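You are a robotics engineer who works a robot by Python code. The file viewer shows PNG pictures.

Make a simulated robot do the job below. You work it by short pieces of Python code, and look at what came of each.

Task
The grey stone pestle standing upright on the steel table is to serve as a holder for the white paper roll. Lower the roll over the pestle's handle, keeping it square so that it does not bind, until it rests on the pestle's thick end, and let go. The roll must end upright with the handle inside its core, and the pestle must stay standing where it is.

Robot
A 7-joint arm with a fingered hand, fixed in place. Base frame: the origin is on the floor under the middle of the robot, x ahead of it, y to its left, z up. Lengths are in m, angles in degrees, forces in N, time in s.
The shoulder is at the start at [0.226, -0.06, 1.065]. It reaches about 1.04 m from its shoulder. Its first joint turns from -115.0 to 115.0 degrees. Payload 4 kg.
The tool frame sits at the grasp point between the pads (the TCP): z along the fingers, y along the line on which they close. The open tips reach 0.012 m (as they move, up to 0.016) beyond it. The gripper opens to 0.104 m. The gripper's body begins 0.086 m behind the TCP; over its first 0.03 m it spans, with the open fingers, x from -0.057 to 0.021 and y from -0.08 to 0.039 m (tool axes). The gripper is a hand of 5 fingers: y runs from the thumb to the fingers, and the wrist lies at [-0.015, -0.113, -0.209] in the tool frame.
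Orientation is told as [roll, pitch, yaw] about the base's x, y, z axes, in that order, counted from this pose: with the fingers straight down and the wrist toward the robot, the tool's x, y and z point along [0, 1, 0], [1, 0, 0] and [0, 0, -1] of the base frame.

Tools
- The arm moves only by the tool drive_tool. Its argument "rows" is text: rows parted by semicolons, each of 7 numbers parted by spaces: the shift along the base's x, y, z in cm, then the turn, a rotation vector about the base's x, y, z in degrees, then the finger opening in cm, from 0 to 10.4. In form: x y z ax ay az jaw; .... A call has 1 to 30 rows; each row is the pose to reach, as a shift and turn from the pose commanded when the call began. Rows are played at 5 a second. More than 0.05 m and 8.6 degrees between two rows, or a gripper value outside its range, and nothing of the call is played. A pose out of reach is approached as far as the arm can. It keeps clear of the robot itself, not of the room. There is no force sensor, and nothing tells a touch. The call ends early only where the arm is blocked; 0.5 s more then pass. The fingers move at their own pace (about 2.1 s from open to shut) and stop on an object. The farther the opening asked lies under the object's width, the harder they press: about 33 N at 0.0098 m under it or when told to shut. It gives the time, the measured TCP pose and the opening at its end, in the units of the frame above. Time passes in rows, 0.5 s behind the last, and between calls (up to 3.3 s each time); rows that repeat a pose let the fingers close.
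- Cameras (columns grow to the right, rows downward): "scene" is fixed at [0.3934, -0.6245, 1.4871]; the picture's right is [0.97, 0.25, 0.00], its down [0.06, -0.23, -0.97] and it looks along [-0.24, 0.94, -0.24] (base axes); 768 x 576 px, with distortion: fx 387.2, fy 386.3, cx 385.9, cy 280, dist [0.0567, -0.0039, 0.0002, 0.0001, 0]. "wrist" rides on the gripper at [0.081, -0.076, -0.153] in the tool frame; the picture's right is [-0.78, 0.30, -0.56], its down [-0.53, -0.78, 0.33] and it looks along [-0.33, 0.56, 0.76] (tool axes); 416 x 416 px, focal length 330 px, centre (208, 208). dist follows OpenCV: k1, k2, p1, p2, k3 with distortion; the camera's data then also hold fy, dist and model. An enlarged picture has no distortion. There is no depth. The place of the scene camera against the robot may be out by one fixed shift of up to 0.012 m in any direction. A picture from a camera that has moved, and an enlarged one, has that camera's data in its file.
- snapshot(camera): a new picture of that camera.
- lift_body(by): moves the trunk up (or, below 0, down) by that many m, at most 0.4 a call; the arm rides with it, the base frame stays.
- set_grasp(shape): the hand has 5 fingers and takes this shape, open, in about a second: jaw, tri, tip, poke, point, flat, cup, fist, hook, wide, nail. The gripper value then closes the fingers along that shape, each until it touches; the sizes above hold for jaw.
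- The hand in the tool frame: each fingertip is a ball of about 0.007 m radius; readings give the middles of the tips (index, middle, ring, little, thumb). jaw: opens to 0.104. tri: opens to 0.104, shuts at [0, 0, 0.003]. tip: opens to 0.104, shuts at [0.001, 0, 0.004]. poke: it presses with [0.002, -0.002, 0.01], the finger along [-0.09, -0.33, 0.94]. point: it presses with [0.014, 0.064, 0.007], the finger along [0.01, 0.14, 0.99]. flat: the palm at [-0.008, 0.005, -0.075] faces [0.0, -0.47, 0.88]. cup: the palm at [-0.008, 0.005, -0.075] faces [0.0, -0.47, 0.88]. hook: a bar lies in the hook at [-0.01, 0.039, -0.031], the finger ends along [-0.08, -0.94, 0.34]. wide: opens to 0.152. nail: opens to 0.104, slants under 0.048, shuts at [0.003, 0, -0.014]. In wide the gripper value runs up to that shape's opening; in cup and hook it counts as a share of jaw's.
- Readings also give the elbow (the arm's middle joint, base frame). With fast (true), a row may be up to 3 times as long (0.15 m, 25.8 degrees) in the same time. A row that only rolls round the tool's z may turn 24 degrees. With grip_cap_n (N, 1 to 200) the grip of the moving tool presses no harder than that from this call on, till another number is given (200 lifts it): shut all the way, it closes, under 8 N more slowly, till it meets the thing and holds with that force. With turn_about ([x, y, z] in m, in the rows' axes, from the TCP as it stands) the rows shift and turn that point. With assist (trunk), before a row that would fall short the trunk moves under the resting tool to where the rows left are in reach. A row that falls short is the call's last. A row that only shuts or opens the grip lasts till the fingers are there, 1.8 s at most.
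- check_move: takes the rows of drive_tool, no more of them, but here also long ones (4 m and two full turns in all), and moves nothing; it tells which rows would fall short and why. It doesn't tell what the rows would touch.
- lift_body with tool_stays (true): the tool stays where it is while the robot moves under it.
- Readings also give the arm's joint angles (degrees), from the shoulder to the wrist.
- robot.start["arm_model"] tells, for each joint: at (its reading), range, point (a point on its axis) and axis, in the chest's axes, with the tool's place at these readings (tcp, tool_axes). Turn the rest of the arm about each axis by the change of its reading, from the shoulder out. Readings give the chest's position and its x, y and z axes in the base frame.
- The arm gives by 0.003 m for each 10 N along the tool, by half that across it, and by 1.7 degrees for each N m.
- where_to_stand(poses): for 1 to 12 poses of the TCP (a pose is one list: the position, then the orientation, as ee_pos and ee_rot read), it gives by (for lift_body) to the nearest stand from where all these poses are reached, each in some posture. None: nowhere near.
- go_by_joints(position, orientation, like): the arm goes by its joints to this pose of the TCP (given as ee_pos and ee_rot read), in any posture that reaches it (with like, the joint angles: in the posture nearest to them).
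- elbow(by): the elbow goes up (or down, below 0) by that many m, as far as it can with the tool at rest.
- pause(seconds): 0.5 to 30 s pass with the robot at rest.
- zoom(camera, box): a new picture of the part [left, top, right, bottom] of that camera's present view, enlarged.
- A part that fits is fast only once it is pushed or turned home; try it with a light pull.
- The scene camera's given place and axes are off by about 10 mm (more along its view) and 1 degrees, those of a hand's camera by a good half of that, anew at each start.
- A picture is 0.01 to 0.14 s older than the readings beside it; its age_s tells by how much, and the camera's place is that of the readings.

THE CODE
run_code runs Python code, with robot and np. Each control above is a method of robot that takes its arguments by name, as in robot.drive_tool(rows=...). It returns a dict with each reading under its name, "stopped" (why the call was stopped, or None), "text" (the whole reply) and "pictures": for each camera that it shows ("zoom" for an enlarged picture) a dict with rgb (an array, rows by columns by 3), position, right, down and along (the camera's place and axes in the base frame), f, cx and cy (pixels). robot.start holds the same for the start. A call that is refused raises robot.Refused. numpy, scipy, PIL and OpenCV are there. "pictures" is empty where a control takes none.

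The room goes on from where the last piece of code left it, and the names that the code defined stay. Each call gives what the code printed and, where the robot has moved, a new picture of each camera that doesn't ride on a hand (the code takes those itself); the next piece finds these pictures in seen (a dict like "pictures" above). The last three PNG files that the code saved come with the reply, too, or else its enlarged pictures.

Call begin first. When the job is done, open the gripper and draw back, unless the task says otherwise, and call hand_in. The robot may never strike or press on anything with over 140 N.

Request:
begin()

```text
The code runs in /workdir/runs/start0.
time_s: 0.0
ee_pos: [0.7209, 0.1547, 1.2358]
ee_rot: [0.0, 0.0, 0.0]
grip_width: 0.1036
shape: jaw
fingertips: [[0.0057, 0.0582, 0.0032], [-0.0109, 0.059, 0.004], [-0.0284, 0.0586, -0.0001], [-0.0434, 0.0571, -0.0196], [0.0001, -0.0594, 0.0024]]
joint angles: [-25.9, 1.9, 2.0, 100.5, -23.0, 46.3, 39.2]
elbow: [0.2741, -0.0367, 1.4866]
trunk travel left (down, up): [-0.6, 0.31]
chest position: [0.2278, 0.0013, 1.0644]
chest axes: [[1.0, 0.0, -0.0008], [0.0, 1.0, 0.0], [0.0008, 0.0, 1.0]]
at 0 s; pictures: scene
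```

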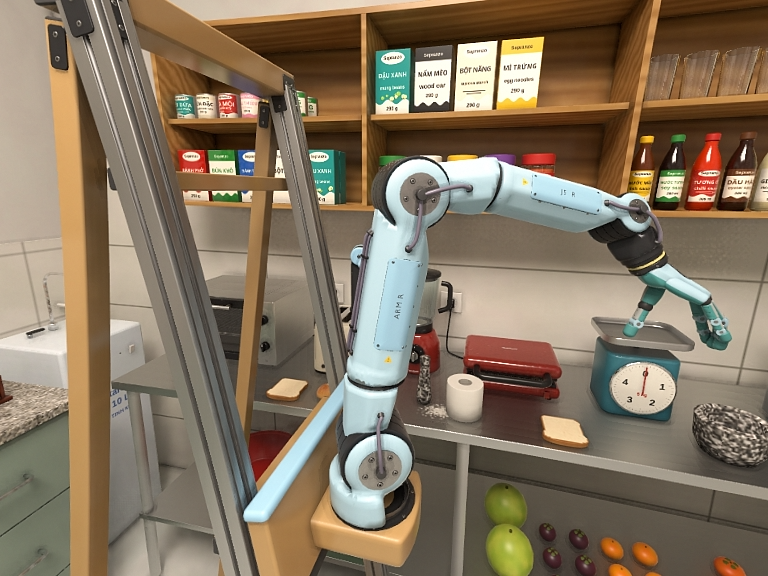

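```python
from PIL import Image
import json
print({k:v for k,v in robot.start.items() if k not in('pictures',)})
print({k:(v if k!='rgb' else v.shape) for k,v in robot.start['pictures']['scene'].items()})
z=robot.zoom(camera='scene',box=[390,330,510,450])
print(z['text'])
Image.fromarray(z['pictures']['zoom']['rgb']).save('z.png')
w=robot.snapshot(camera='wrist')
print({k:(v if k!='rgb' else v.shape) for k,v in w['pictures']['wrist'].items()})
Image.fromarray(w['pictures']['wrist']['rgb']).save('w.png')
```

```text
{'stopped': None, 'text': 'time_s: 0.0\nee_pos: [0.7209, 0.1547, 1.2358]\nee_rot: [0.0, 0.0, 0.0]\ngrip_width: 0.1036\nshape: jaw\nfingertips: [[0.0057, 0.0582, 0.0032], [-0.0109, 0.059, 0.004], [-0.0284, 0.0586, -0.0001], [-0.0434, 0.0571, -0.0196], [0.0001, -0.0594, 0.0024]]\njoint angles: [-25.9, 1.9, 2.0, 100.5, -23.0, 46.3, 39.2]\nelbow: [0.2741, -0.0367, 1.4866]\ntrunk travel left (down, up): [-0.6, 0.31]\nchest position: [0.2278, 0.0013, 1.0644]\nchest axes: [[1.0, 0.0, -0.0008], [0.0, 1.0, 0.0], [0.0008, 0.0, 1.0]]', 'time_s': 0.0, 'ee_pos': [0.7209, 0.1547, 1.2358], 'ee_rot': [0.0, 0.0, 0.0], 'grip_width': 0.1036, 'shape': 'jaw', 'fingertips': [[0.0057, 0.0582, 0.0032], [-0.0109, 0.059, 0.004], [-0.0284, 0.0586, -0.0001], [-0.0434, 0.0571, -0.0196], [0.0001, -0.0594, 0.0024]], 'joint angles': [-25.9, 1.9, 2.0, 100.5, -23.0, 46.3, 39.2], 'elbow': [0.2741, -0.0367, 1.4866], 'trunk travel left (down, up)': [-0.6, 0.31], 'chest position': [0.2278, 0.0013, 1.0644], 'chest axes': [[1.0, 0.0, -0.0008], [0.0, 1.0, 0.0], [0.0008, 0.0, 1.0]], 'arm_model': {'at': [-25.89, 1.91, 1.99, 100.51, -22.99, 46.27, 39.2], 'range': [[-112.0, 112.0], [-18.0, 155.0], [-147.0, 147.0], [2.0, 147.0], [-164.0, 164.0], [-115.0, 115.0], [-172.0, 172.0]], 'point': [[-0.0008, -0.06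, -0.0995], [-0.0009, -0.06, 0.0005], [0.0028, -0.0582, 0.1277], [0.0469, -0.0352, 0.423], [0.1584, 0.0238, 0.4363], [0.3791, 0.1406, 0.3815], [0.4213, 0.1406, 0.3257]], 'axis': [[0.0008, 0.0, -1.0], [-0.4367, 0.8996, -0.0003], [0.0291, 0.0145, 0.9995], [-0.4676, 0.8839, 0.0008], [0.8633, 0.4569, -0.2143], [-0.5046, 0.7749, -0.3807], [0.6024, 0.0002, -0.7982]], 'slides': [False, False, False, False, False, False, False], 'tcp': [0.4927, 0.1556, 0.1724], 'tool_axes': [[-0.0001, 1.0, 0.0001], [1.0, 0.0001, 0.0008], [0.0008, 0.0001, -1.0]]}}
{'position': array([ 0.3934, -0.6245,  1.4871]), 'right': array([0.9678, 0.2516, 0.    ]), 'down': array([ 0.0593, -0.2281, -0.9718]), 'along': array([-0.2445,  0.9406, -0.2357]), 'f': 387.2, 'cx': 385.9, 'cy': 280.0, 'fy': 386.3, 'dist': array([ 0.0567, -0.0039,  0.0002,  0.0001,  0.    ]), 'model': 'radial', 'age_s': 0.035, 'rgb': (576, 768, 3)}
4.85 times; it has an f, cx and cy of its own
{'position': array([0.6443, 0.2364, 1.3885]), 'right': array([ 0.2955, -0.7771,  0.5557]), 'down': array([-0.7775, -0.5336, -0.3327]), 'along': array([ 0.5551, -0.3338, -0.7619]), 'f': 330.5, 'cx': 208.0, 'cy': 208.0, 'age_s': 0.029, 'rgb': (416, 416, 3)}
at 0 s; pictures: z.png, w.png
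```

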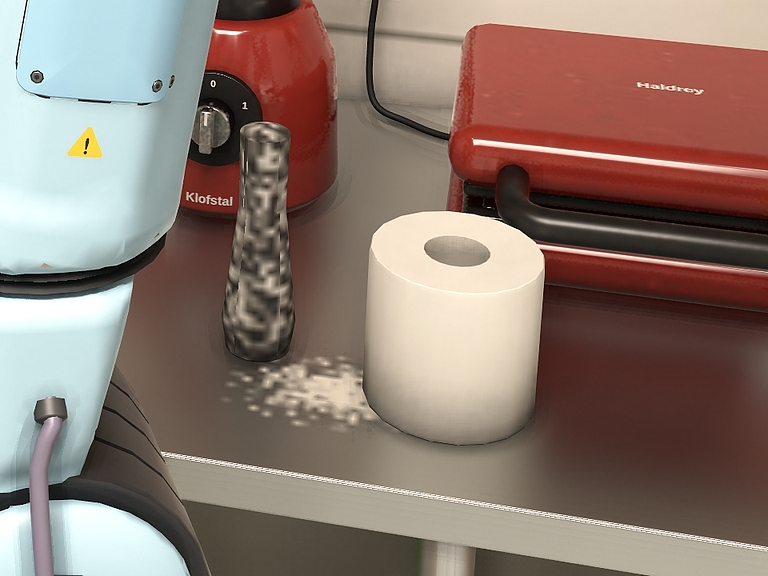

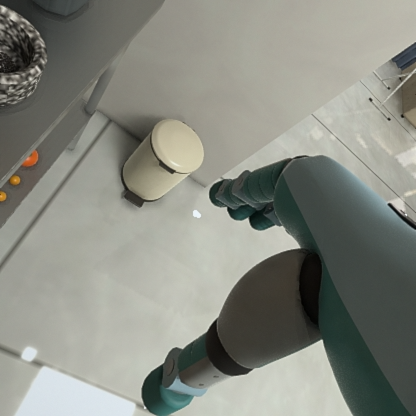

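```python
import cv2
from scipy.spatial.transform import Rotation as Rot
R0=np.array([[0,1,0],[1,0,0],[0,0,-1]],float).T
def Rof(rpy): return Rot.from_euler('xyz',rpy,degrees=True).as_matrix()@R0
def rpyof(R): return Rot.from_matrix(R@R0.T).as_euler('xyz',degrees=True)
def ray(c,u,v):
    x=(u-c['cx'])/c['f']; y=(v-c['cy'])/c.get('fy',c['f'])
    if 'dist' in c and c['dist'] is not None:
        p=cv2.undistortPoints(np.array([[[x,y]]],float),np.eye(3),np.array(c['dist'],float))[0,0]; x,y=p
    d=np.array(c['along'])+x*np.array(c['right'])+y*np.array(c['down'])
    return np.array(c['position']),d/np.linalg.norm(d)
def onz(c,u,v,z):
    o,d=ray(c,u,v); return o+d*(z-o[2])/d[2]
def proj(c,P):
    P=np.atleast_2d(P)-np.array(c['position'])
    x=P@c['right']/(P@c['along']); y=P@c['down']/(P@c['along'])
    if 'dist' in c and c['dist'] is not None:
        k=c['dist']; r2=x*x+y*y; s=1+k[0]*r2+k[1]*r2*r2+k[4]*r2**3
        x,y=x*s+2*k[2]*x*y+k[3]*(r2+2*x*x), y*s+k[2]*(r2+2*y*y)+2*k[3]*x*y
    return np.c_[x*c['f']+c['cx'],y*c.get('fy',c['f'])+c['cy']]
cmd={'p':np.array(robot.start['ee_pos']),'R':Rof(robot.start['ee_rot']),'j':10.4}
def mkrows(p,R,j=None,step=0.03,ang=6,minn=1):
    j=cmd['j'] if j is None else j
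    dp=np.array(p)-cmd['p']; rv=Rot.from_matrix(R@cmd['R'].T).as_rotvec(degrees=True)
    n=int(max(minn,np.ceil(np.linalg.norm(dp)/step),np.ceil(np.linalg.norm(rv)/ang)))
    return [' '.join('%.3f'%v for v in list(dp*100*k/n)+list(rv*k/n)+[j]) for k in range(1,n+1)]
last=None
def show(r):
    print({k:r.get(k) for k in('stopped','time_s','ee_pos','ee_rot','grip_width','joint angles','elbow')})
def go(p=None,rpy=None,j=None,R=None,step=0.03,ang=6,minn=1,**kw):
    global last
    p=cmd['p'] if p is None else np.array(p,float)
    if R is None: R=cmd['R'] if rpy is None else Rof(rpy)
    rows=mkrows(p,R,j,step,ang,minn)
    assert len(rows)<=30,len(rows)
    r=robot.drive_tool(rows=';'.join(rows),**kw); last=r
    cmd['p']=p.copy();cmd['R']=R
    if j is not None: cmd['j']=j
    show(r)
    if r['stopped'] or np.linalg.norm(np.array(r['ee_pos'])-p)>0.004: print(r['text'])
    return r
def chk(p,rpy=None,R=None):
    if R is None: R=Rof(rpy)
    print(robot.check_move(rows=';'.join(mkrows(p,R,None,0.05,8)))['text'])
sc=robot.start['pictures']['scene']; z0=z['pictures']['zoom']
for zz in (0.8,0.85,0.9):
    print(zz,onz(z0,450,400,zz),onz(z0,258,342,zz),onz(sc,730,445,zz))
print(onz(sc,730,435,0.88), proj(w['pictures']['wrist'],[[0.95,0.4,0.88]]))
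chk([0.40,0.32,1.2],[0,0,75])
```

```text
0.8 [0.35589271 0.48019673 0.8       ] [0.2249404 0.518014  0.8      ] [1.04663891 0.52943663 0.8       ]
0.85 [0.3586221  0.39980838 0.85      ] [0.23719914 0.4348737  0.85      ] [0.99910297 0.44546511 0.85      ]
0.9 [0.3613515  0.31942003 0.9       ] [0.24945788 0.3517334  0.9       ] [0.95156703 0.36149359 0.9       ]
[0.99233613 0.44053787 0.88      ] [[ -2.05064716 105.53020667]]
every row is in reach
fingertips at the last pose, as now bent (base frame): [[0.408, 0.379, 1.198], [0.425, 0.375, 1.197], [0.441, 0.371, 1.201], [0.455, 0.365, 1.22], [0.384, 0.264, 1.199]]
at 0 s; pictures: scene
```

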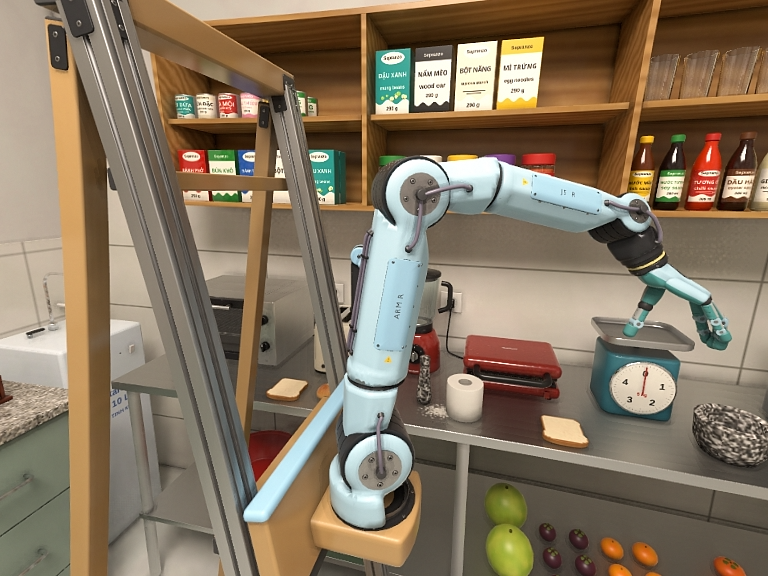

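```python
chk([0.38,0.32,1.17],[0,0,90])
go([0.38,0.32,1.17],[0,0,90])
shots={}
def snap(name,cam='wrist',scale=2):
    r=robot.snapshot(camera=cam); c=r['pictures'][cam]; shots[name]=c
    im=Image.fromarray(c['rgb']); im=im.resize((im.width*scale,im.height*scale),Image.BICUBIC); im.save(name+'.png'); return c
def zoom(name,cam,box):
    r=robot.zoom(camera=cam,box=[int(b) for b in box]); c=r['pictures']['zoom']; shots[name]=c
    Image.fromarray(c['rgb']).save(name+'.png'); return c
c=snap('w1')
```

```text
every row is in reach
fingertips at the last pose, as now bent (base frame): [[0.373, 0.379, 1.168], [0.39, 0.38, 1.167], [0.407, 0.38, 1.171], [0.422, 0.378, 1.19], [0.379, 0.262, 1.169]]
{'stopped': None, 'time_s': 3.6, 'ee_pos': [0.38, 0.3218, 1.1695], 'ee_rot': [-0.1, 0.1, 90.0], 'grip_width': 0.1036, 'joint angles': [-59.8, -11.6, -1.6, 124.4, 29.9, 38.4, -50.8], 'elbow': [0.2048, -0.1018, 1.4895]}
at 4 s; pictures: scene, w1.png
```

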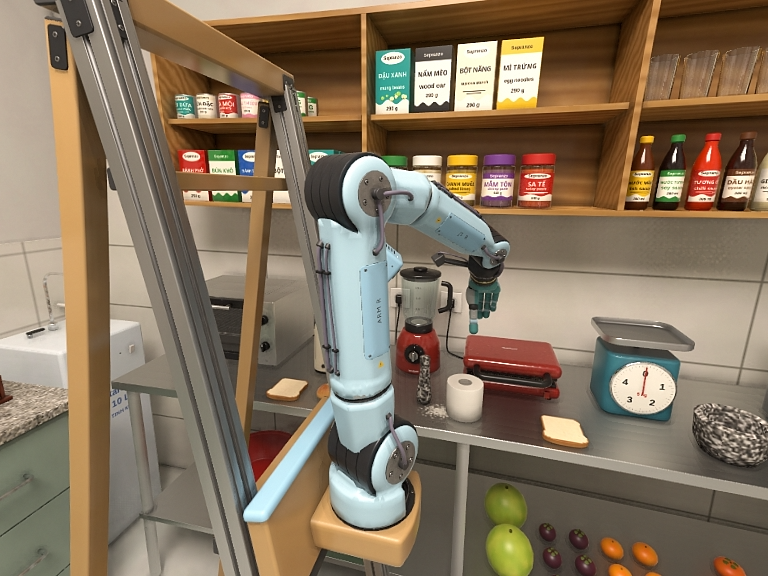

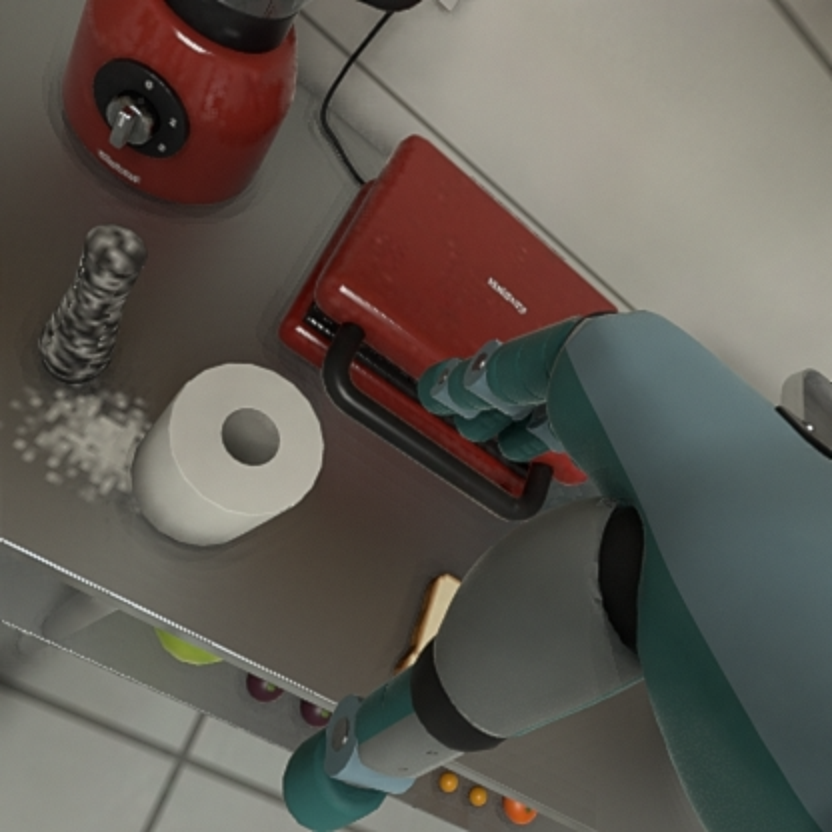

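```python
poses={}
def zz(name,box,cam='wrist'):
    c=zoom(name,cam,box); poses[name]=(np.array(last['ee_pos']),Rof(last['ee_rot'])); return c
c=zz('a1',[0,100,180,280])
print({k:(v if k!='rgb' else v.shape) for k,v in c.items()})
c=zz('s1',[405,345,495,435],'scene')
print({k:(v if k!='rgb' else v.shape) for k,v in c.items()})
```

```text
{'position': array([0.2987, 0.2446, 1.322 ]), 'right': array([0.7745, 0.2965, 0.5587]), 'down': array([ 0.536 , -0.7766, -0.3309]), 'along': array([ 0.3358,  0.5558, -0.7604]), 'f': 763.7, 'cx': 480.7, 'cy': 249.6, 'age_s': 0.027, 'rgb': (416, 416, 3)}
{'position': array([ 0.3934, -0.6245,  1.4871]), 'right': array([0.9678, 0.2516, 0.    ]), 'down': array([ 0.0593, -0.2281, -0.9718]), 'along': array([-0.2445,  0.9406, -0.2357]), 'f': 2500.6, 'cx': -27.3, 'cy': -418.3, 'age_s': 0.068, 'rgb': (576, 768, 3)}
at 4 s; pictures: a1.png, s1.png
```

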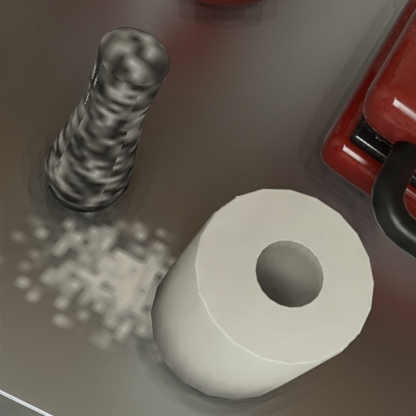

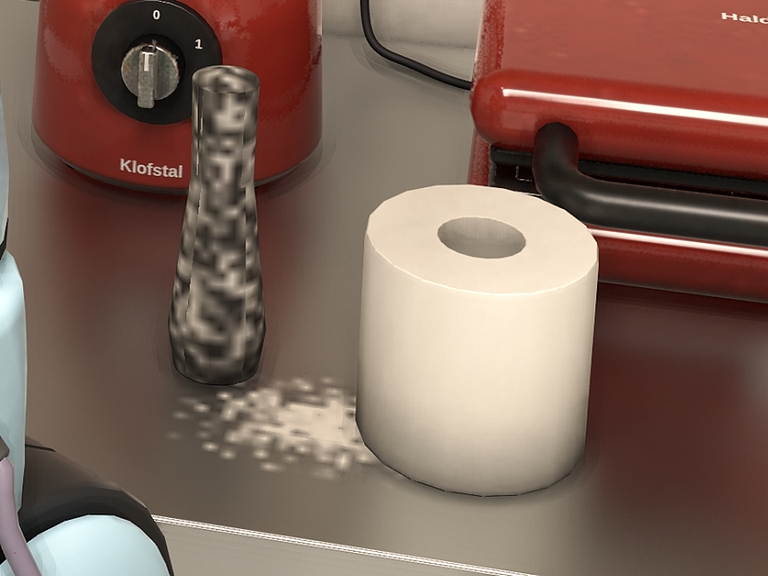

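```python
def tri(obs):
    A=np.zeros((3,3));b=np.zeros(3);rs=[]
    for n,u,v in obs:
        o,d=ray(shots[n],u,v); M=np.eye(3)-np.outer(d,d); A+=M;b+=M@o; rs.append((o,M))
    P=np.linalg.solve(A,b); return P,[round(float(np.linalg.norm(M@(P-o))),4) for o,M in rs]
print('hole',tri([('a1',289.5,273.5),('s1',481.5,237.5)]))
print('pestle top',tri([('a1',134,57),('s1',226,80)]))
P,_=tri([('a1',289.5,273.5),('s1',481.5,237.5)])
c=shots['s1']; d=(P-c['position'])@c['along']; print('D',232*d/c['f'],'core',88*d/c['f'])
P,_=tri([('a1',134,57),('s1',226,80)]); d=(P-c['position'])@c['along']; print('top',67*d/c['f'],'thick',96*(d+.03)/c['f'])
for t in ([0.30,0.36,1.13],[0,0,120]),([0.25,0.33,1.13],[0,0,90]),([0.33,0.44,1.13],[0,0,50]):
    chk(*t)
```

```text
hole (array([0.36195546, 0.44081543, 0.9281514 ]), [0.0054, 0.0054])
pestle top (array([0.23740804, 0.47513361, 0.97404367]), [0.0048, 0.0048])
D 0.10590282025072108 core 0.04017003526751489
top 0.031974984597150015 thick 0.04696662688971841
every row is in reach
fingertips at the last pose, as now bent (base frame): [[0.265, 0.408, 1.128], [0.279, 0.418, 1.127], [0.294, 0.426, 1.131], [0.308, 0.432, 1.15], [0.329, 0.31, 1.129]]
every row is in reach
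fingertips at the last pose, as now bent (base frame): [[0.243, 0.389, 1.128], [0.26, 0.39, 1.127], [0.277, 0.39, 1.131], [0.292, 0.388, 1.15], [0.249, 0.272, 1.129]]
every row is in reach
fingertips at the last pose, as now bent (base frame): [[0.362, 0.489, 1.128], [0.375, 0.479, 1.127], [0.388, 0.468, 1.131], [0.399, 0.457, 1.15], [0.291, 0.396, 1.129]]
at 4 s; pictures: scene
```

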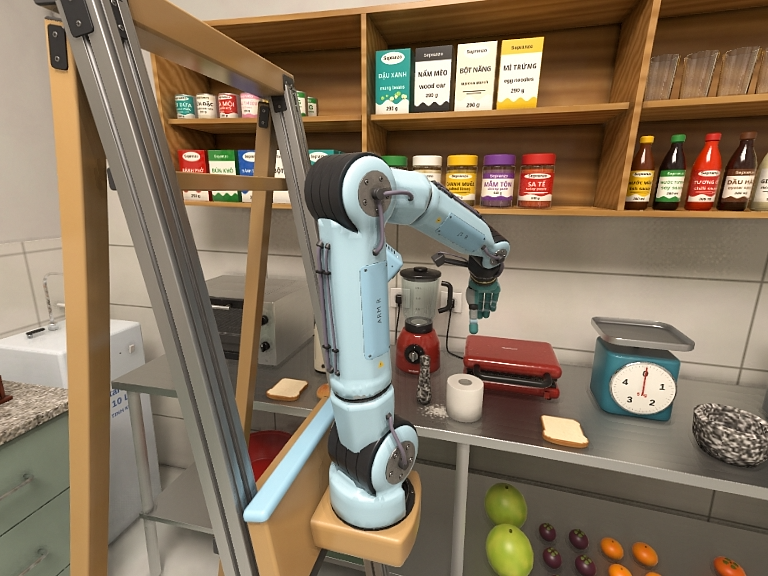

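```python
H=np.array([0.362,0.441,0.928]); PT=np.array([0.2374,0.475,0.974])
def view(tag):
    c=snap('w'+tag)
    out=[]
    for nm,P,half in(('h',H,0.075),('p',PT-[0,0,0.0],0.04)):
        u,v=proj(c,P)[0]; d=(P-c['position'])@c['along']; hs=max(35,half*c['f']/d*1.1)
        u=np.clip(u,hs,416-hs);v=np.clip(v,hs,416-hs)
        out.append(zz(nm+tag,[u-hs,v-hs,u+hs,v+hs])['rgb'])
    im=np.hstack([c['rgb']]+out); Image.fromarray(im).save('v'+tag+'.png')
    import os
    for n in('w'+tag,'h'+tag,'p'+tag): os.remove(n+'.png')
view('1')
go([0.33,0.40,1.09],[0,0,130]); view('2')
go([0.28,0.37,1.08],[0,0,90]); view('3')
```

```text
{'stopped': None, 'time_s': 6.0, 'ee_pos': [0.3281, 0.4001, 1.0902], 'ee_rot': [-0.1, 0.1, 130.2], 'grip_width': 0.1036, 'joint angles': [-65.8, 7.4, -1.8, 117.2, 46.8, 49.2, -95.9], 'elbow': [0.2645, 0.0286, 1.4816]}
{'stopped': None, 'time_s': 8.0, 'ee_pos': [0.2799, 0.3719, 1.081], 'ee_rot': [0.2, -0.1, 90.2], 'grip_width': 0.1036, 'joint angles': [-68.9, -4.9, 8.4, 132.9, 28.4, 17.6, -37.2], 'elbow': [0.2208, -0.0574, 1.4916]}
at 8 s; pictures: scene, v1.png, v2.png, v3.png
```

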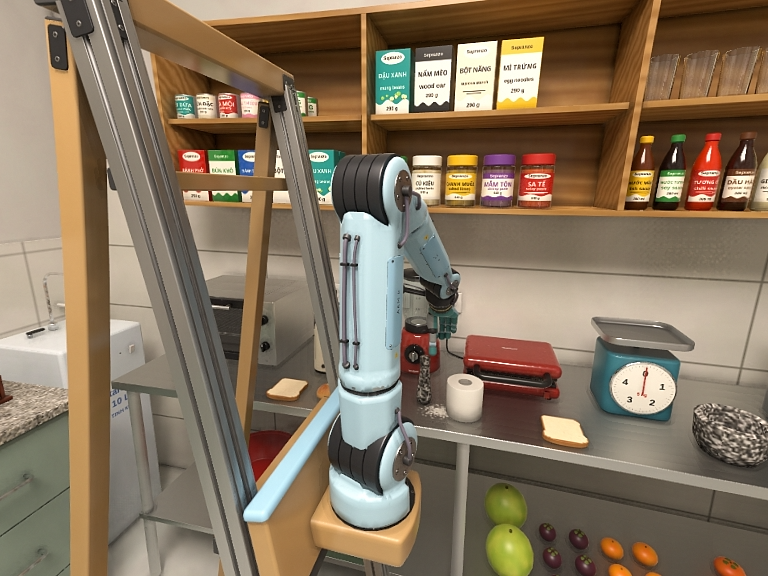

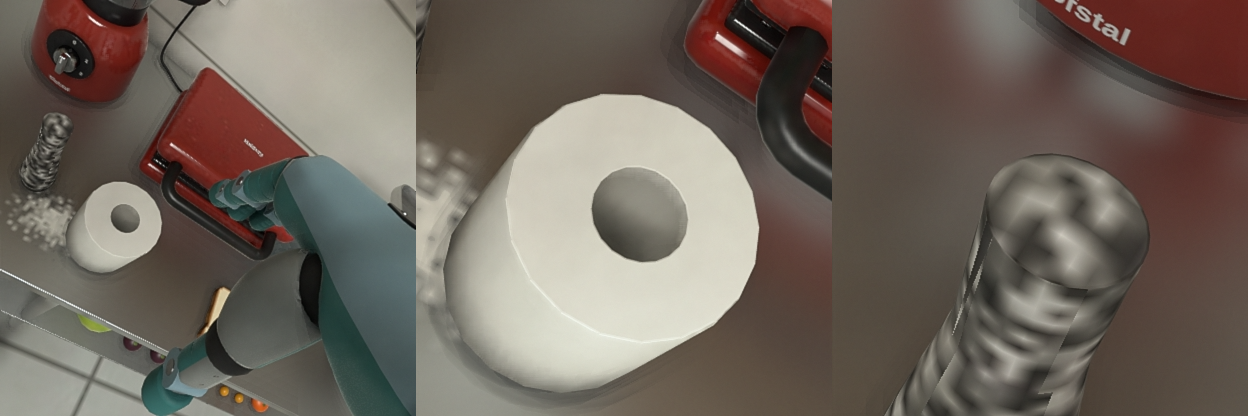

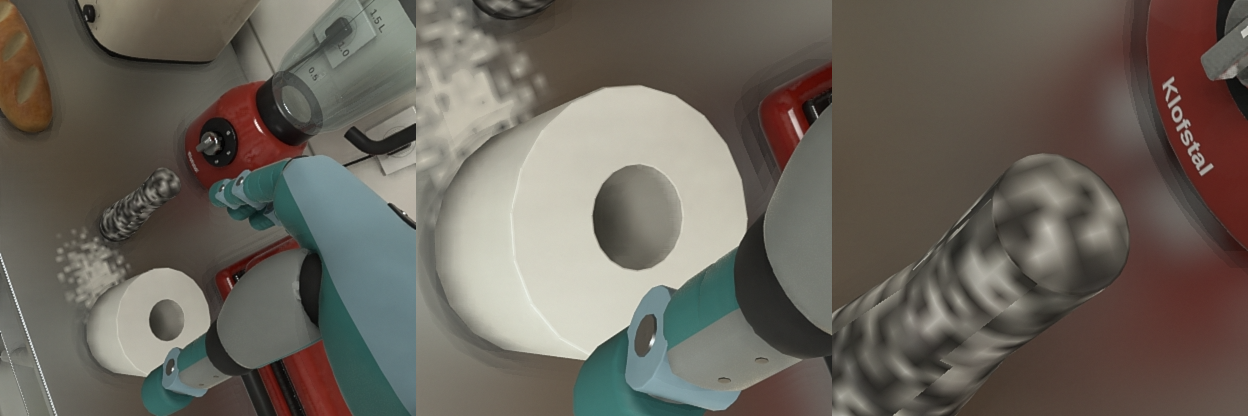

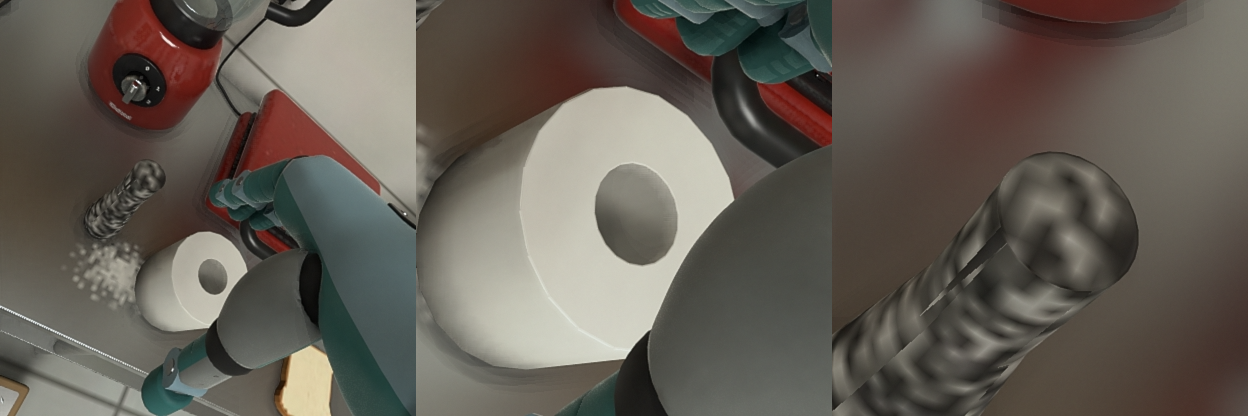

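```python
chk([0.31,0.47,1.09],[0,0,45])
go([0.31,0.47,1.09],[0,0,45]); view('4')
go([0.37,0.50,1.09],[0,0,10]); view('5')
go([0.36,0.43,1.05],[0,0,85]); view('6')
```

```text
every row is in reach
fingertips at the last pose, as now bent (base frame): [[0.346, 0.516, 1.088], [0.359, 0.505, 1.087], [0.371, 0.493, 1.091], [0.38, 0.481, 1.11], [0.267, 0.429, 1.089]]
{'stopped': None, 'time_s': 10.2, 'ee_pos': [0.3088, 0.4697, 1.0908], 'ee_rot': [-0.2, -0.1, 45.1], 'grip_width': 0.1036, 'joint angles': [-70.8, 9.3, 19.7, 115.1, -49.3, 38.5, 79.2], 'elbow': [0.2461, 0.0471, 1.4755]}
{'stopped': None, 'time_s': 11.9, 'ee_pos': [0.3701, 0.4997, 1.0904], 'ee_rot': [-0.2, 0.1, 10.0], 'grip_width': 0.1036, 'joint angles': [-75.0, 20.0, 14.4, 99.8, -47.8, 62.2, 102.3], 'elbow': [0.2654, 0.1187, 1.4493]}
{'stopped': None, 'time_s': 15.0, 'ee_pos': [0.3605, 0.4306, 1.0523], 'ee_rot': [0.0, -0.1, 84.9], 'grip_width': 0.1036, 'joint angles': [-20.3, 11.5, 54.8, 124.3, -6.4, 12.6, -7.7], 'elbow': [0.3183, 0.0122, 1.4766]}
at 15 s; pictures: scene, v4.png, v5.png, v6.png
```

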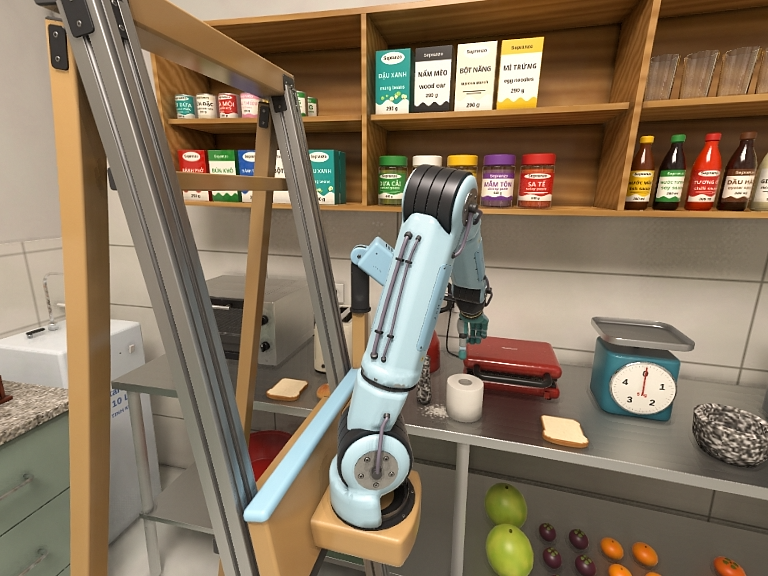

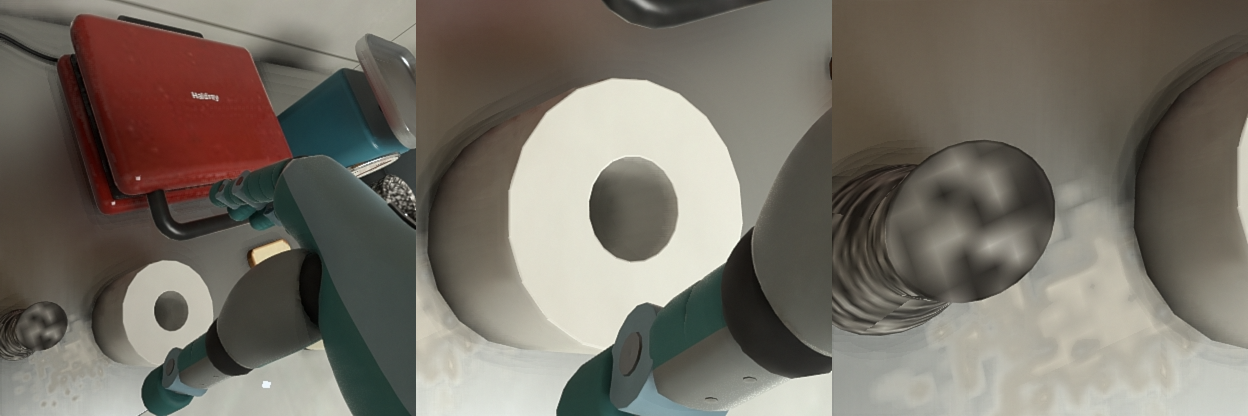

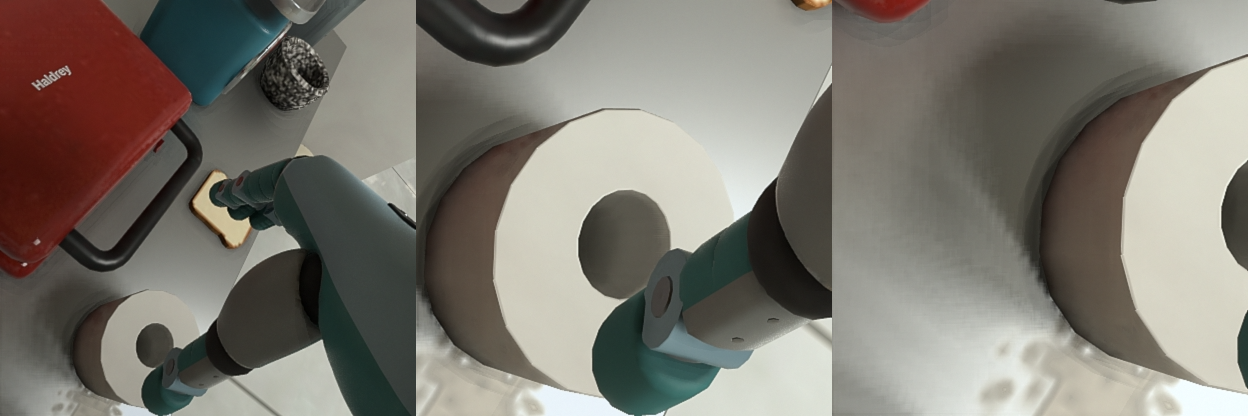

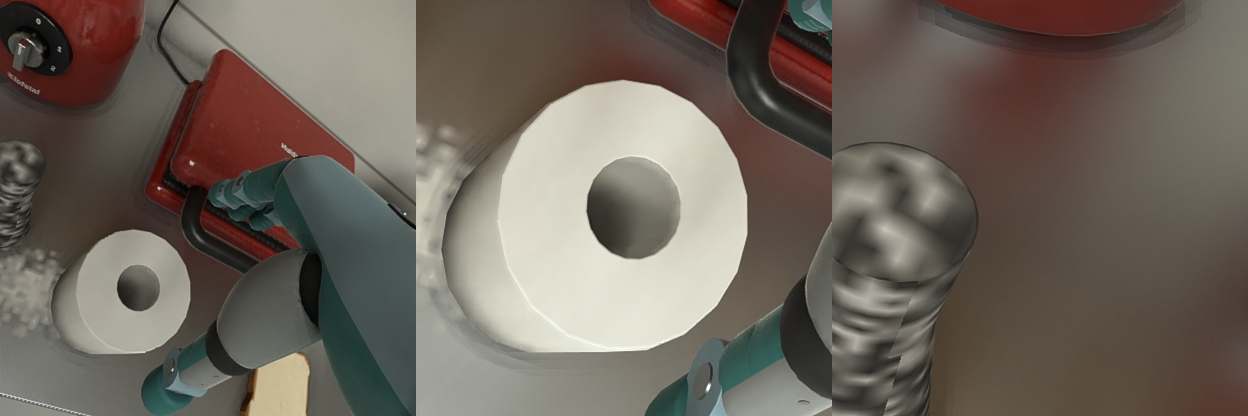

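```python
from scipy.optimize import least_squares
from scipy.ndimage import map_coordinates, gaussian_filter
def hole_edge(name,c0,rmin,rmax,angs=None):
    g=gaussian_filter(shots[name]['rgb'].astype(float).mean(2),0.8); pts=[]
    for a in (np.arange(0,360,6) if angs is None else angs):
        r=np.arange(rmin,rmax,0.25); d=np.array([np.cos(np.radians(a)),np.sin(np.radians(a))])
        p=np.array(c0)+r[:,None]*d; v=map_coordinates(g,[p[:,1],p[:,0]],order=1); gr=np.gradient(v)
        pts.append(p[np.argmax(gr)])
    return np.array(pts)+0.5
E={}
E['h1']=hole_edge('h1',(224,214),35,62)
E['h2']=hole_edge('h2',(221,217),35,62)
E['h3']=hole_edge('h3',(220,214),32,62)
E['h4']=hole_edge('h4',(218,209),35,62)
E['h5']=hole_edge('h5',(208,243),35,62,np.arange(90,355,6))
E['h6']=hole_edge('h6',(217,208),35,62)
E['s1']=hole_edge('s1',(481,237),14,52)
PE={}
PE['p1']=np.array([(1050,153.5),(1020,159),(997,174),(987,197),(992,230),(1015,262),(1050,283),(1088,289),(1122,281),(1143,260),(1149,235),(1141,205),(1118,178),(1085,160)])-[832,0]
PE['p2']=np.array([(1043,153.5),(1015,163),(997,188),(993,213),(1003,250),(1035,283),(1075,294),(1108,286),(1125,263),(1129,238),(1120,203),(1095,173),(1068,157)])-[832,0]
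PE['p3']=np.array([(1052,152),(1020,162),(1002,185),(1000,215),(1012,250),(1045,281),(1085,292),(1117,281),(1134,257),(1138,230),(1128,196),(1105,170),(1078,156)])-[832,0]
PE['p4']=np.array([(985,140),(945,147),(910,171),(890,205),(887,240),(900,275),(930,297),(962,302),(1000,293),(1035,264),(1053,225),(1053,190),(1038,161),(1012,145)])-[832,0]
PE['p6']=np.array([(880,142),(850,145),(920,150),(955,173),(975,203),(976,232),(960,262),(925,280),(885,281),(850,270)])-[832,0]
PE['s1']=np.array([(192.5,78),(259.5,82),(226,66),(226,94),(203,68.5),(249,71),(203,90),(249,91.5)],float)
def corr(c,x):
    c=dict(c); B=np.array([c['right'],c['down'],c['along']]).T
    U,_,Vt=np.linalg.svd(B);B=U@Vt
    c['position']=np.array(c['position'])+B@x[:3]
    B2=B@Rot.from_rotvec(x[3:6]).as_matrix(); c['right'],c['down'],c['along']=B2.T; return c
def rays(c,pts):
    pts=np.asarray(pts,float)
    d=c['along']+np.outer((pts[:,0]-c['cx'])/c['f'],c['right'])+np.outer((pts[:,1]-c['cy'])/c['f'],c['down'])
    return d/np.linalg.norm(d,axis=1)[:,None]
def circ_res(c,pts,C,r,n=np.array([0,0,1.])):
    d=rays(c,pts); t=((C-c['position'])@n)/(d@n); P=c['position']+d*t[:,None]
    return np.linalg.norm(P-C,axis=1)-r
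def res(x,verbose=False):
    out=[]
    for k,p in E.items():
        c=corr(shots[k],x[6:12] if k[0]=='s' else x[:6]); r=circ_res(c,p,x[12:15],x[15]); out.append(r/0.0003/np.sqrt(len(p)/3))
        if verbose: print('h',k,np.round(np.std(r)*1000,2),np.round(np.mean(r)*1000,2))
    for k,p in PE.items():
        c=corr(shots[k],x[6:12] if k[0]=='s' else x[:6]); r=circ_res(c,p,x[16:19],x[19]); out.append(r/0.0003/np.sqrt(len(p)/3))
        if verbose: print('p',k,np.round(np.std(r)*1000,2),np.round(np.mean(r)*1000,2))
    out+= [x[:3]/0.004,x[3:6]/np.radians(0.5),x[6:9]/0.01,x[9:12]/np.radians(0.8)]
    return np.concatenate(out)
x0=np.r_[np.zeros(12),H,0.02,PT,0.016]
s=least_squares(res,x0,x_scale=0.001,loss='soft_l1'); X=s.x; res(X,True)
sd=np.sqrt(np.diag(np.linalg.inv(s.jac.T@s.jac)))
np.set_printoptions(suppress=True,precision=4,linewidth=150)
print(X[:3],np.degrees(X[3:6]),X[6:9],np.degrees(X[9:12]));print(X[12:16],X[16:]);print(sd)
```

```text
h h1 0.14 0.04
h h2 0.17 -0.09
h h3 0.39 -0.03
h h4 0.68 0.04
h h5 0.33 0.14
h h6 0.24 0.02
h s1 0.29 -0.11
p p1 0.2 0.03
p p2 0.3 -0.08
p p3 0.22 0.02
p p4 0.19 -0.03
p p6 0.29 -0.09
p s1 0.2 0.11
[ 0.0016  0.0016 -0.0015] [ 0.8879 -0.3175 -0.1485] [-0.0017  0.0012 -0.0037] [ 0.4298  0.4017 -0.0853]
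[0.3635 0.4438 0.9332 0.0198] [0.2399 0.4723 0.9843 0.0159]
[0.0024 0.0015 0.0032 0.0016 0.0017 0.0016 0.0086 0.0064 0.004  0.0047 0.007  0.0037 0.0002 0.0002 0.0042 0.0001 0.0003 0.0003 0.0042 0.0001]
at 15 s; pictures: none, as the robot has not moved
```

```python
def C(n): return corr(shots[n],X[6:12] if n[0]=='s' else X[:6])
H=X[12:15].copy(); PT=X[16:19].copy()
pts=np.array([(622,80),(685,98),(738,162),(748,222),(720,300),(650,349),(555,103),(500,215)])-[416,0]
print(circ_res(C('h6'),pts,H,0))
c=C('s1')
def axis_r(c,u,v,A):
    o,d=ray(c,u,v); t=((A[:2]-o[:2])@d[:2])/(d[:2]@d[:2]); P=o+d*t; return round(np.linalg.norm(P[:2]-A[:2]),4),round(P[2],4)
for u,v in [(193,100),(193,150),(188,200),(178,260),(169,318),(172,355),(258,100),(255,150),(256,200),(261,260),(266,322),(260,360)]: print(u,v,axis_r(c,u,v,PT))
for zt in (0.825,0.83,0.835,0.84): print(zt,circ_res(c,[(484,496),(520,494),(430,487),(570,470)],np.r_[H[:2],zt],0),circ_res(c,[(215,385),(190,380),(245,381)],np.r_[PT[:2],zt],0))
# grill handle, blender
print(tri([('w1',181,163),('w4',157,198)]))
for n,u,v in [('w6',190,232),('w4',170,232),('w4',215,222),('w4',158,205)]:
    print(n,[onz(C(n),u,v,zq).round(3) for zq in (0.88,0.9,0.92)])
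print([onz(c,u,v,0.9).round(3) for u,v in[(560,200),(600,210),(760,225)]])
```

```text
[0.0524 0.0524 0.052  0.0516 0.0512 0.0522 0.0517 0.0513]
193 100 (np.float64(0.0153), np.float64(0.9733))
193 150 (np.float64(0.0147), np.float64(0.9474))
188 200 (np.float64(0.0165), np.float64(0.9211))
178 260 (np.float64(0.0206), np.float64(0.8892))
169 318 (np.float64(0.0243), np.float64(0.858))
172 355 (np.float64(0.0224), np.float64(0.838))
258 100 (np.float64(0.0155), np.float64(0.9749))
255 150 (np.float64(0.0149), np.float64(0.9491))
256 200 (np.float64(0.0161), np.float64(0.9231))
261 260 (np.float64(0.0194), np.float64(0.8917))
266 322 (np.float64(0.0228), np.float64(0.8589))
260 360 (np.float64(0.0205), np.float64(0.8382))
0.825 [0.0379 0.0395 0.0393 0.0462] [0.0037 0.0133 0.0137]
0.83 [0.0455 0.046  0.0464 0.0478] [0.0119 0.0158 0.015 ]
0.835 [0.0533 0.0529 0.0538 0.0506] [0.0203 0.0216 0.0201]
0.84 [0.061  0.06   0.0612 0.0545] [0.0286 0.0287 0.0269]
(array([0.395 , 0.5632, 0.9347]), [0.0063, 0.0063])
w6 [array([0.417, 0.547, 0.88 ]), array([0.409, 0.535, 0.9  ]), array([0.4  , 0.524, 0.92 ])]
w4 [array([0.425, 0.532, 0.88 ]), array([0.413, 0.528, 0.9  ]), array([0.4  , 0.525, 0.92 ])]
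w4 [array([0.503, 0.53 , 0.88 ]), array([0.487, 0.527, 0.9  ]), array([0.47 , 0.524, 0.92 ])]
w4 [array([0.421, 0.57 , 0.88 ]), array([0.409, 0.565, 0.9  ]), array([0.396, 0.559, 0.92 ])]
[array([0.398, 0.558, 0.9  ]), array([0.417, 0.552, 0.9  ]), array([0.494, 0.556, 0.9  ])]
at 15 s; pictures: none, as the robot has not moved
```

```python
go([0.42,0.40,1.12],[0,0,70])
go([0.60,0.22,1.15],[0,0,0])
r=robot.set_grasp(shape='wide'); print(r['text']); last=r; cmd['j']=15.2
def hz(name):
    u,v=proj(sc,np.array(last['ee_pos'])+[0,0,0.04])[0]
    zz(name,[u-60,v-45,u+60,v+45],'scene'); print(last['fingertips'],last['grip_width'])
hz('sh1')
go(j=10.6,minn=3); hz('sh2')
snap('wh2')
```

```text
{'stopped': None, 'time_s': 16.5, 'ee_pos': [0.4196, 0.4005, 1.1216], 'ee_rot': [0.3, -0.1, 70.3], 'grip_width': 0.1036, 'joint angles': [-6.0, 0.7, 58.3, 120.3, 8.6, 22.7, -12.8], 'elbow': [0.2497, -0.0202, 1.4894]}
{'stopped': None, 'time_s': 19.4, 'ee_pos': [0.6014, 0.2204, 1.1517], 'ee_rot': [-0.2, -0.1, 0.0], 'grip_width': 0.1036, 'joint angles': [27.1, -9.2, 66.0, 119.2, -24.4, 38.2, 56.5], 'elbow': [0.1962, -0.0013, 1.4857]}
time_s: 20.3
ee_pos: [0.6016, 0.2204, 1.1521]
ee_rot: [-0.2, -0.1, 0.1]
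grip_width: 0.1501
shape: wide
fingertips: [[0.0067, 0.082, -0.0135], [-0.0109, 0.0806, -0.0119], [-0.0284, 0.0796, -0.014], [-0.0435, 0.0728, -0.0332], [0.0005, -0.0827, -0.0143]]
joint angles: [27.2, -9.2, 66.0, 119.1, -24.5, 38.2, 56.5]
elbow: [0.1962, -0.0013, 1.4857]
trunk travel left (down, up): [-0.6, 0.31]
chest position: [0.2278, 0.0001, 1.0634]
chest axes: [[1.0, 0.0, -0.0007], [0.0, 1.0, -0.0002], [0.0007, 0.0002, 1.0]]
[[0.0067, 0.082, -0.0135], [-0.0109, 0.0806, -0.0119], [-0.0284, 0.0796, -0.014], [-0.0435, 0.0728, -0.0332], [0.0005, -0.0827, -0.0143]] 0.1501
{'stopped': None, 'time_s': 22.3, 'ee_pos': [0.6016, 0.2204, 1.152], 'ee_rot': [-0.2, -0.1, 0.1], 'grip_width': 0.105, 'joint angles': [27.2, -9.2, 66.1, 119.1, -24.5, 38.2, 56.5], 'elbow': [0.1962, -0.0013, 1.4857]}
[[0.0059, 0.0588, 0.0032], [-0.0103, 0.0603, 0.0043], [-0.0272, 0.0613, -0.0014], [-0.0433, 0.0568, -0.0197], [0.0005, -0.0616, 0.0004]] 0.105
at 22 s; pictures: scene, sh1.png, sh2.png, wh2.png
```

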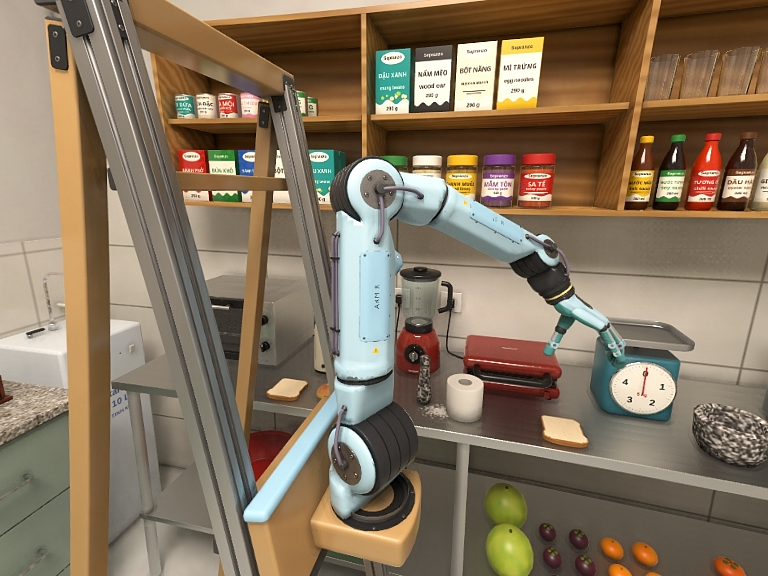

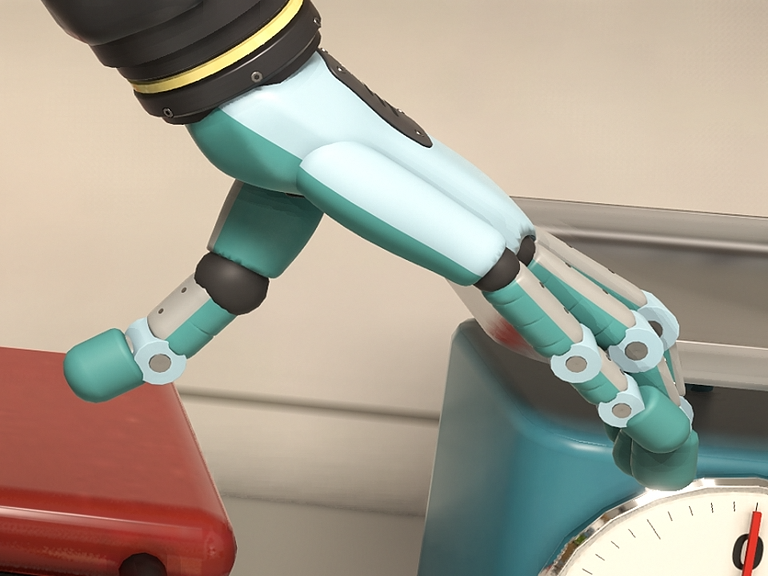

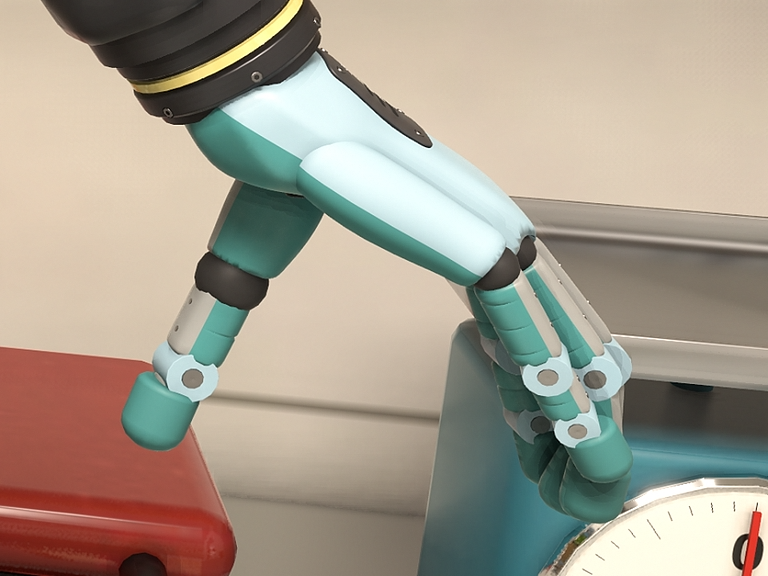

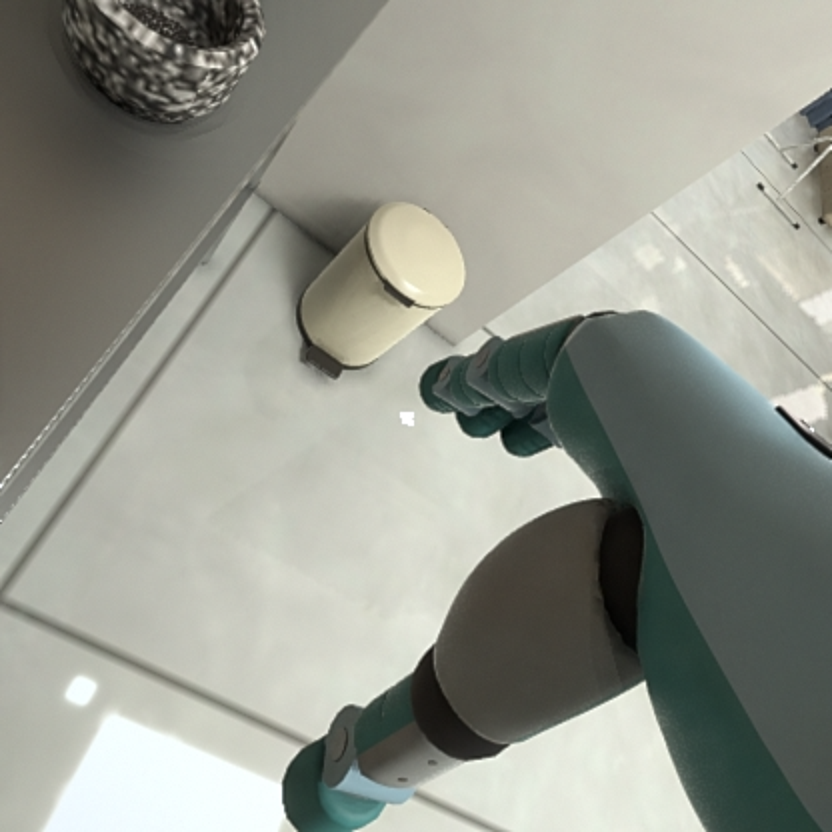

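```python
c=C('sh2'); p,R=poses['sh2']
def intool(c,p,R,u,v,xt):
    o,d=ray(c,u,v); o=R.T@(o-p); d=R.T@d; return (o+d*(xt-o[0])/d[0]).round(4)
for n,u,v,xt in [('thumb end',148,450,0),('pad',180,440,0),('pad2',195,403,0),('joint',219,378,0),('shaft',232,340,0),('shaft2',248,310,0),('ball',268,290,0),('meta',300,255,0),('meta2',322,215,0),('back',122,420,0),
  ('idx',540,490,0),('idx2',520,450,0),('idx3',505,410,0.006),('idx4',482,345,0.006),('idx5',467,305,0.006),('ring end',595,522,-0.027)]:
    print(n,intool(c,p,R,u,v,xt))
print(proj(c,(R@np.array(last['fingertips']).T).T+p))
cw=C('wh2'); print(2*proj(cw,(R@np.array(last['fingertips']).T).T+p))
```

```text
thumb end [ 0.     -0.0621  0.0187]
pad [ 0.     -0.0524  0.014 ]
pad2 [ 0.     -0.0489  0.0003]
joint [ 0.     -0.0423 -0.0094]
shaft [ 0.     -0.0396 -0.0232]
shaft2 [ 0.     -0.0357 -0.0342]
ball [ 0.     -0.0303 -0.0417]
meta [ 0.     -0.0218 -0.0547]
meta2 [ 0.     -0.0166 -0.069 ]
back [ 0.     -0.0713  0.0088]
idx [0.     0.0584 0.0195]
idx2 [0.     0.0509 0.0062]
idx3 [ 0.006   0.0467 -0.0049]
idx4 [ 0.006   0.0373 -0.0267]
idx5 [ 0.006   0.0314 -0.0401]
ring end [-0.027   0.0667  0.0173]
[[542.466  436.8165]
 [562.0094 460.409 ]
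 [584.1364 465.6925]
 [592.1811 430.3191]
 [154.5197 399.1344]]
[[451.7755 374.7421]
 [486.7569 399.2192]
 [534.0032 417.9072]
 [604.507  435.9639]
 [334.8787 765.3842]]
at 22 s; pictures: none, as the robot has not moved
```

```python
def rb(ax,a): return Rot.from_euler(ax,a,degrees=True).as_matrix()
go([0.42,0.40,1.13],[0,0,80],j=15.2)
cands=[([0.31,0.42,1.10],rb('x',-25)@Rof([0,0,90])),([0.29,0.39,1.10],rb('y',28)@Rof([0,0,90])),([0.33,0.42,1.08],rb('y',-20)@rb('x',15)@Rof([0,0,100]))]
for p,R in cands:
    chk(p,R=R)
    cp=p+R@np.array([0.081,-0.076,-0.153]); cc={'position':cp,'right':R@[-0.777,0.2955,-0.5557],'down':R@[-0.5336,-0.7775,0.3327],'along':R@[-0.3338,0.5551,0.7619],'f':330.5,'cx':208,'cy':208}
    print(cp,p+R@np.array([-0.015,-0.113,-0.209]),proj(cc,[H,PT]).round().tolist())
```

```text
{'stopped': None, 'time_s': 25.9, 'ee_pos': [0.4202, 0.4011, 1.1312], 'ee_rot': [0.1, -0.2, 80.0], 'grip_width': 0.1513, 'joint angles': [-20.4, 1.0, 41.5, 118.2, 22.9, 27.2, -35.6], 'elbow': [0.2541, -0.0229, 1.4906]}
every row is in reach
fingertips at the last pose, as now bent (base frame): [[0.303, 0.503, 1.079], [0.32, 0.502, 1.077], [0.337, 0.503, 1.081], [0.355, 0.508, 1.102], [0.309, 0.352, 1.149]]
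[0.229  0.4158 1.2708] [0.325  0.4059 1.3372] [[200.0, 244.0], [123.0, 149.0]]
every row is in reach
fingertips at the last pose, as now bent (base frame): [[0.291, 0.474, 1.117], [0.305, 0.474, 1.107], [0.322, 0.474, 1.103], [0.347, 0.469, 1.113], [0.296, 0.308, 1.114]]
[0.2903 0.314  1.2731] [0.4014 0.277  1.2775] [[269.0, 309.0], [171.0, 226.0]]
every row is in reach
fingertips at the last pose, as now bent (base frame): [[0.298, 0.495, 1.107], [0.314, 0.498, 1.112], [0.328, 0.5, 1.122], [0.339, 0.493, 1.147], [0.345, 0.338, 1.079]]
[0.2248 0.2945 1.1745] [0.3029 0.2609 1.255 ] [[89.0, 304.0], [56.0, 148.0]]
at 26 s; pictures: scene
```

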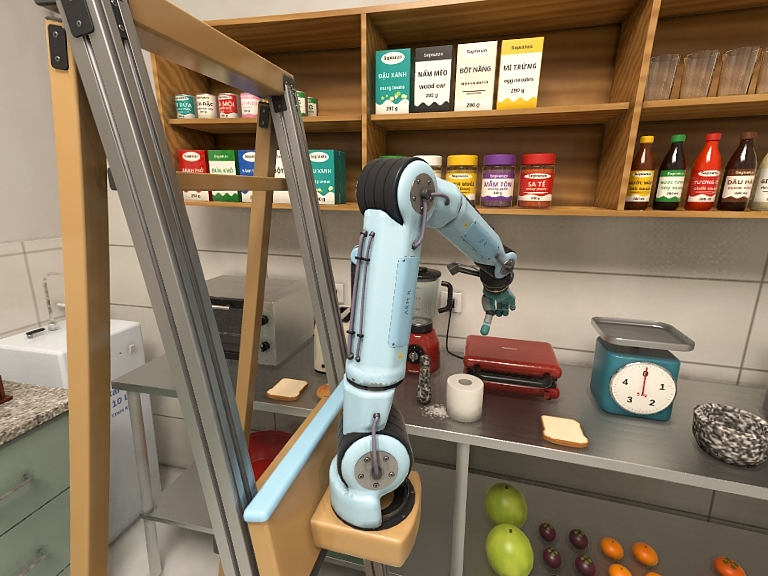

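```python
go(cands[0][0],R=cands[0][1]); view('7')
go([0.35,0.40,1.10],R=cands[1][1]); view('8')
go(cands[2][0],R=cands[2][1]); view('9')
```

```text
{'stopped': None, 'time_s': 27.5, 'ee_pos': [0.31, 0.4219, 1.1005], 'ee_rot': [-0.2, 24.8, 89.7], 'grip_width': 0.1513, 'joint angles': [-41.3, 14.6, 43.8, 105.6, -11.3, 51.9, -0.7], 'elbow': [0.3102, 0.0508, 1.4699]}
{'stopped': None, 'time_s': 29.5, 'ee_pos': [0.349, 0.4, 1.1006], 'ee_rot': [28.2, -0.1, 90.1], 'grip_width': 0.1513, 'joint angles': [-0.5, 15.4, 63.4, 120.2, 44.2, 37.6, -52.5], 'elbow': [0.3533, -0.0225, 1.4673]}
{'stopped': None, 'time_s': 32.4, 'ee_pos': [0.3295, 0.4214, 1.0804], 'ee_rot': [-22.6, -10.5, 104.7], 'grip_width': 0.1513, 'joint angles': [18.7, 8.1, 100.0, 135.3, 37.5, -7.7, -72.5], 'elbow': [0.2877, -0.0395, 1.4852]}
at 32 s; pictures: scene, v7.png, v8.png, v9.png
```

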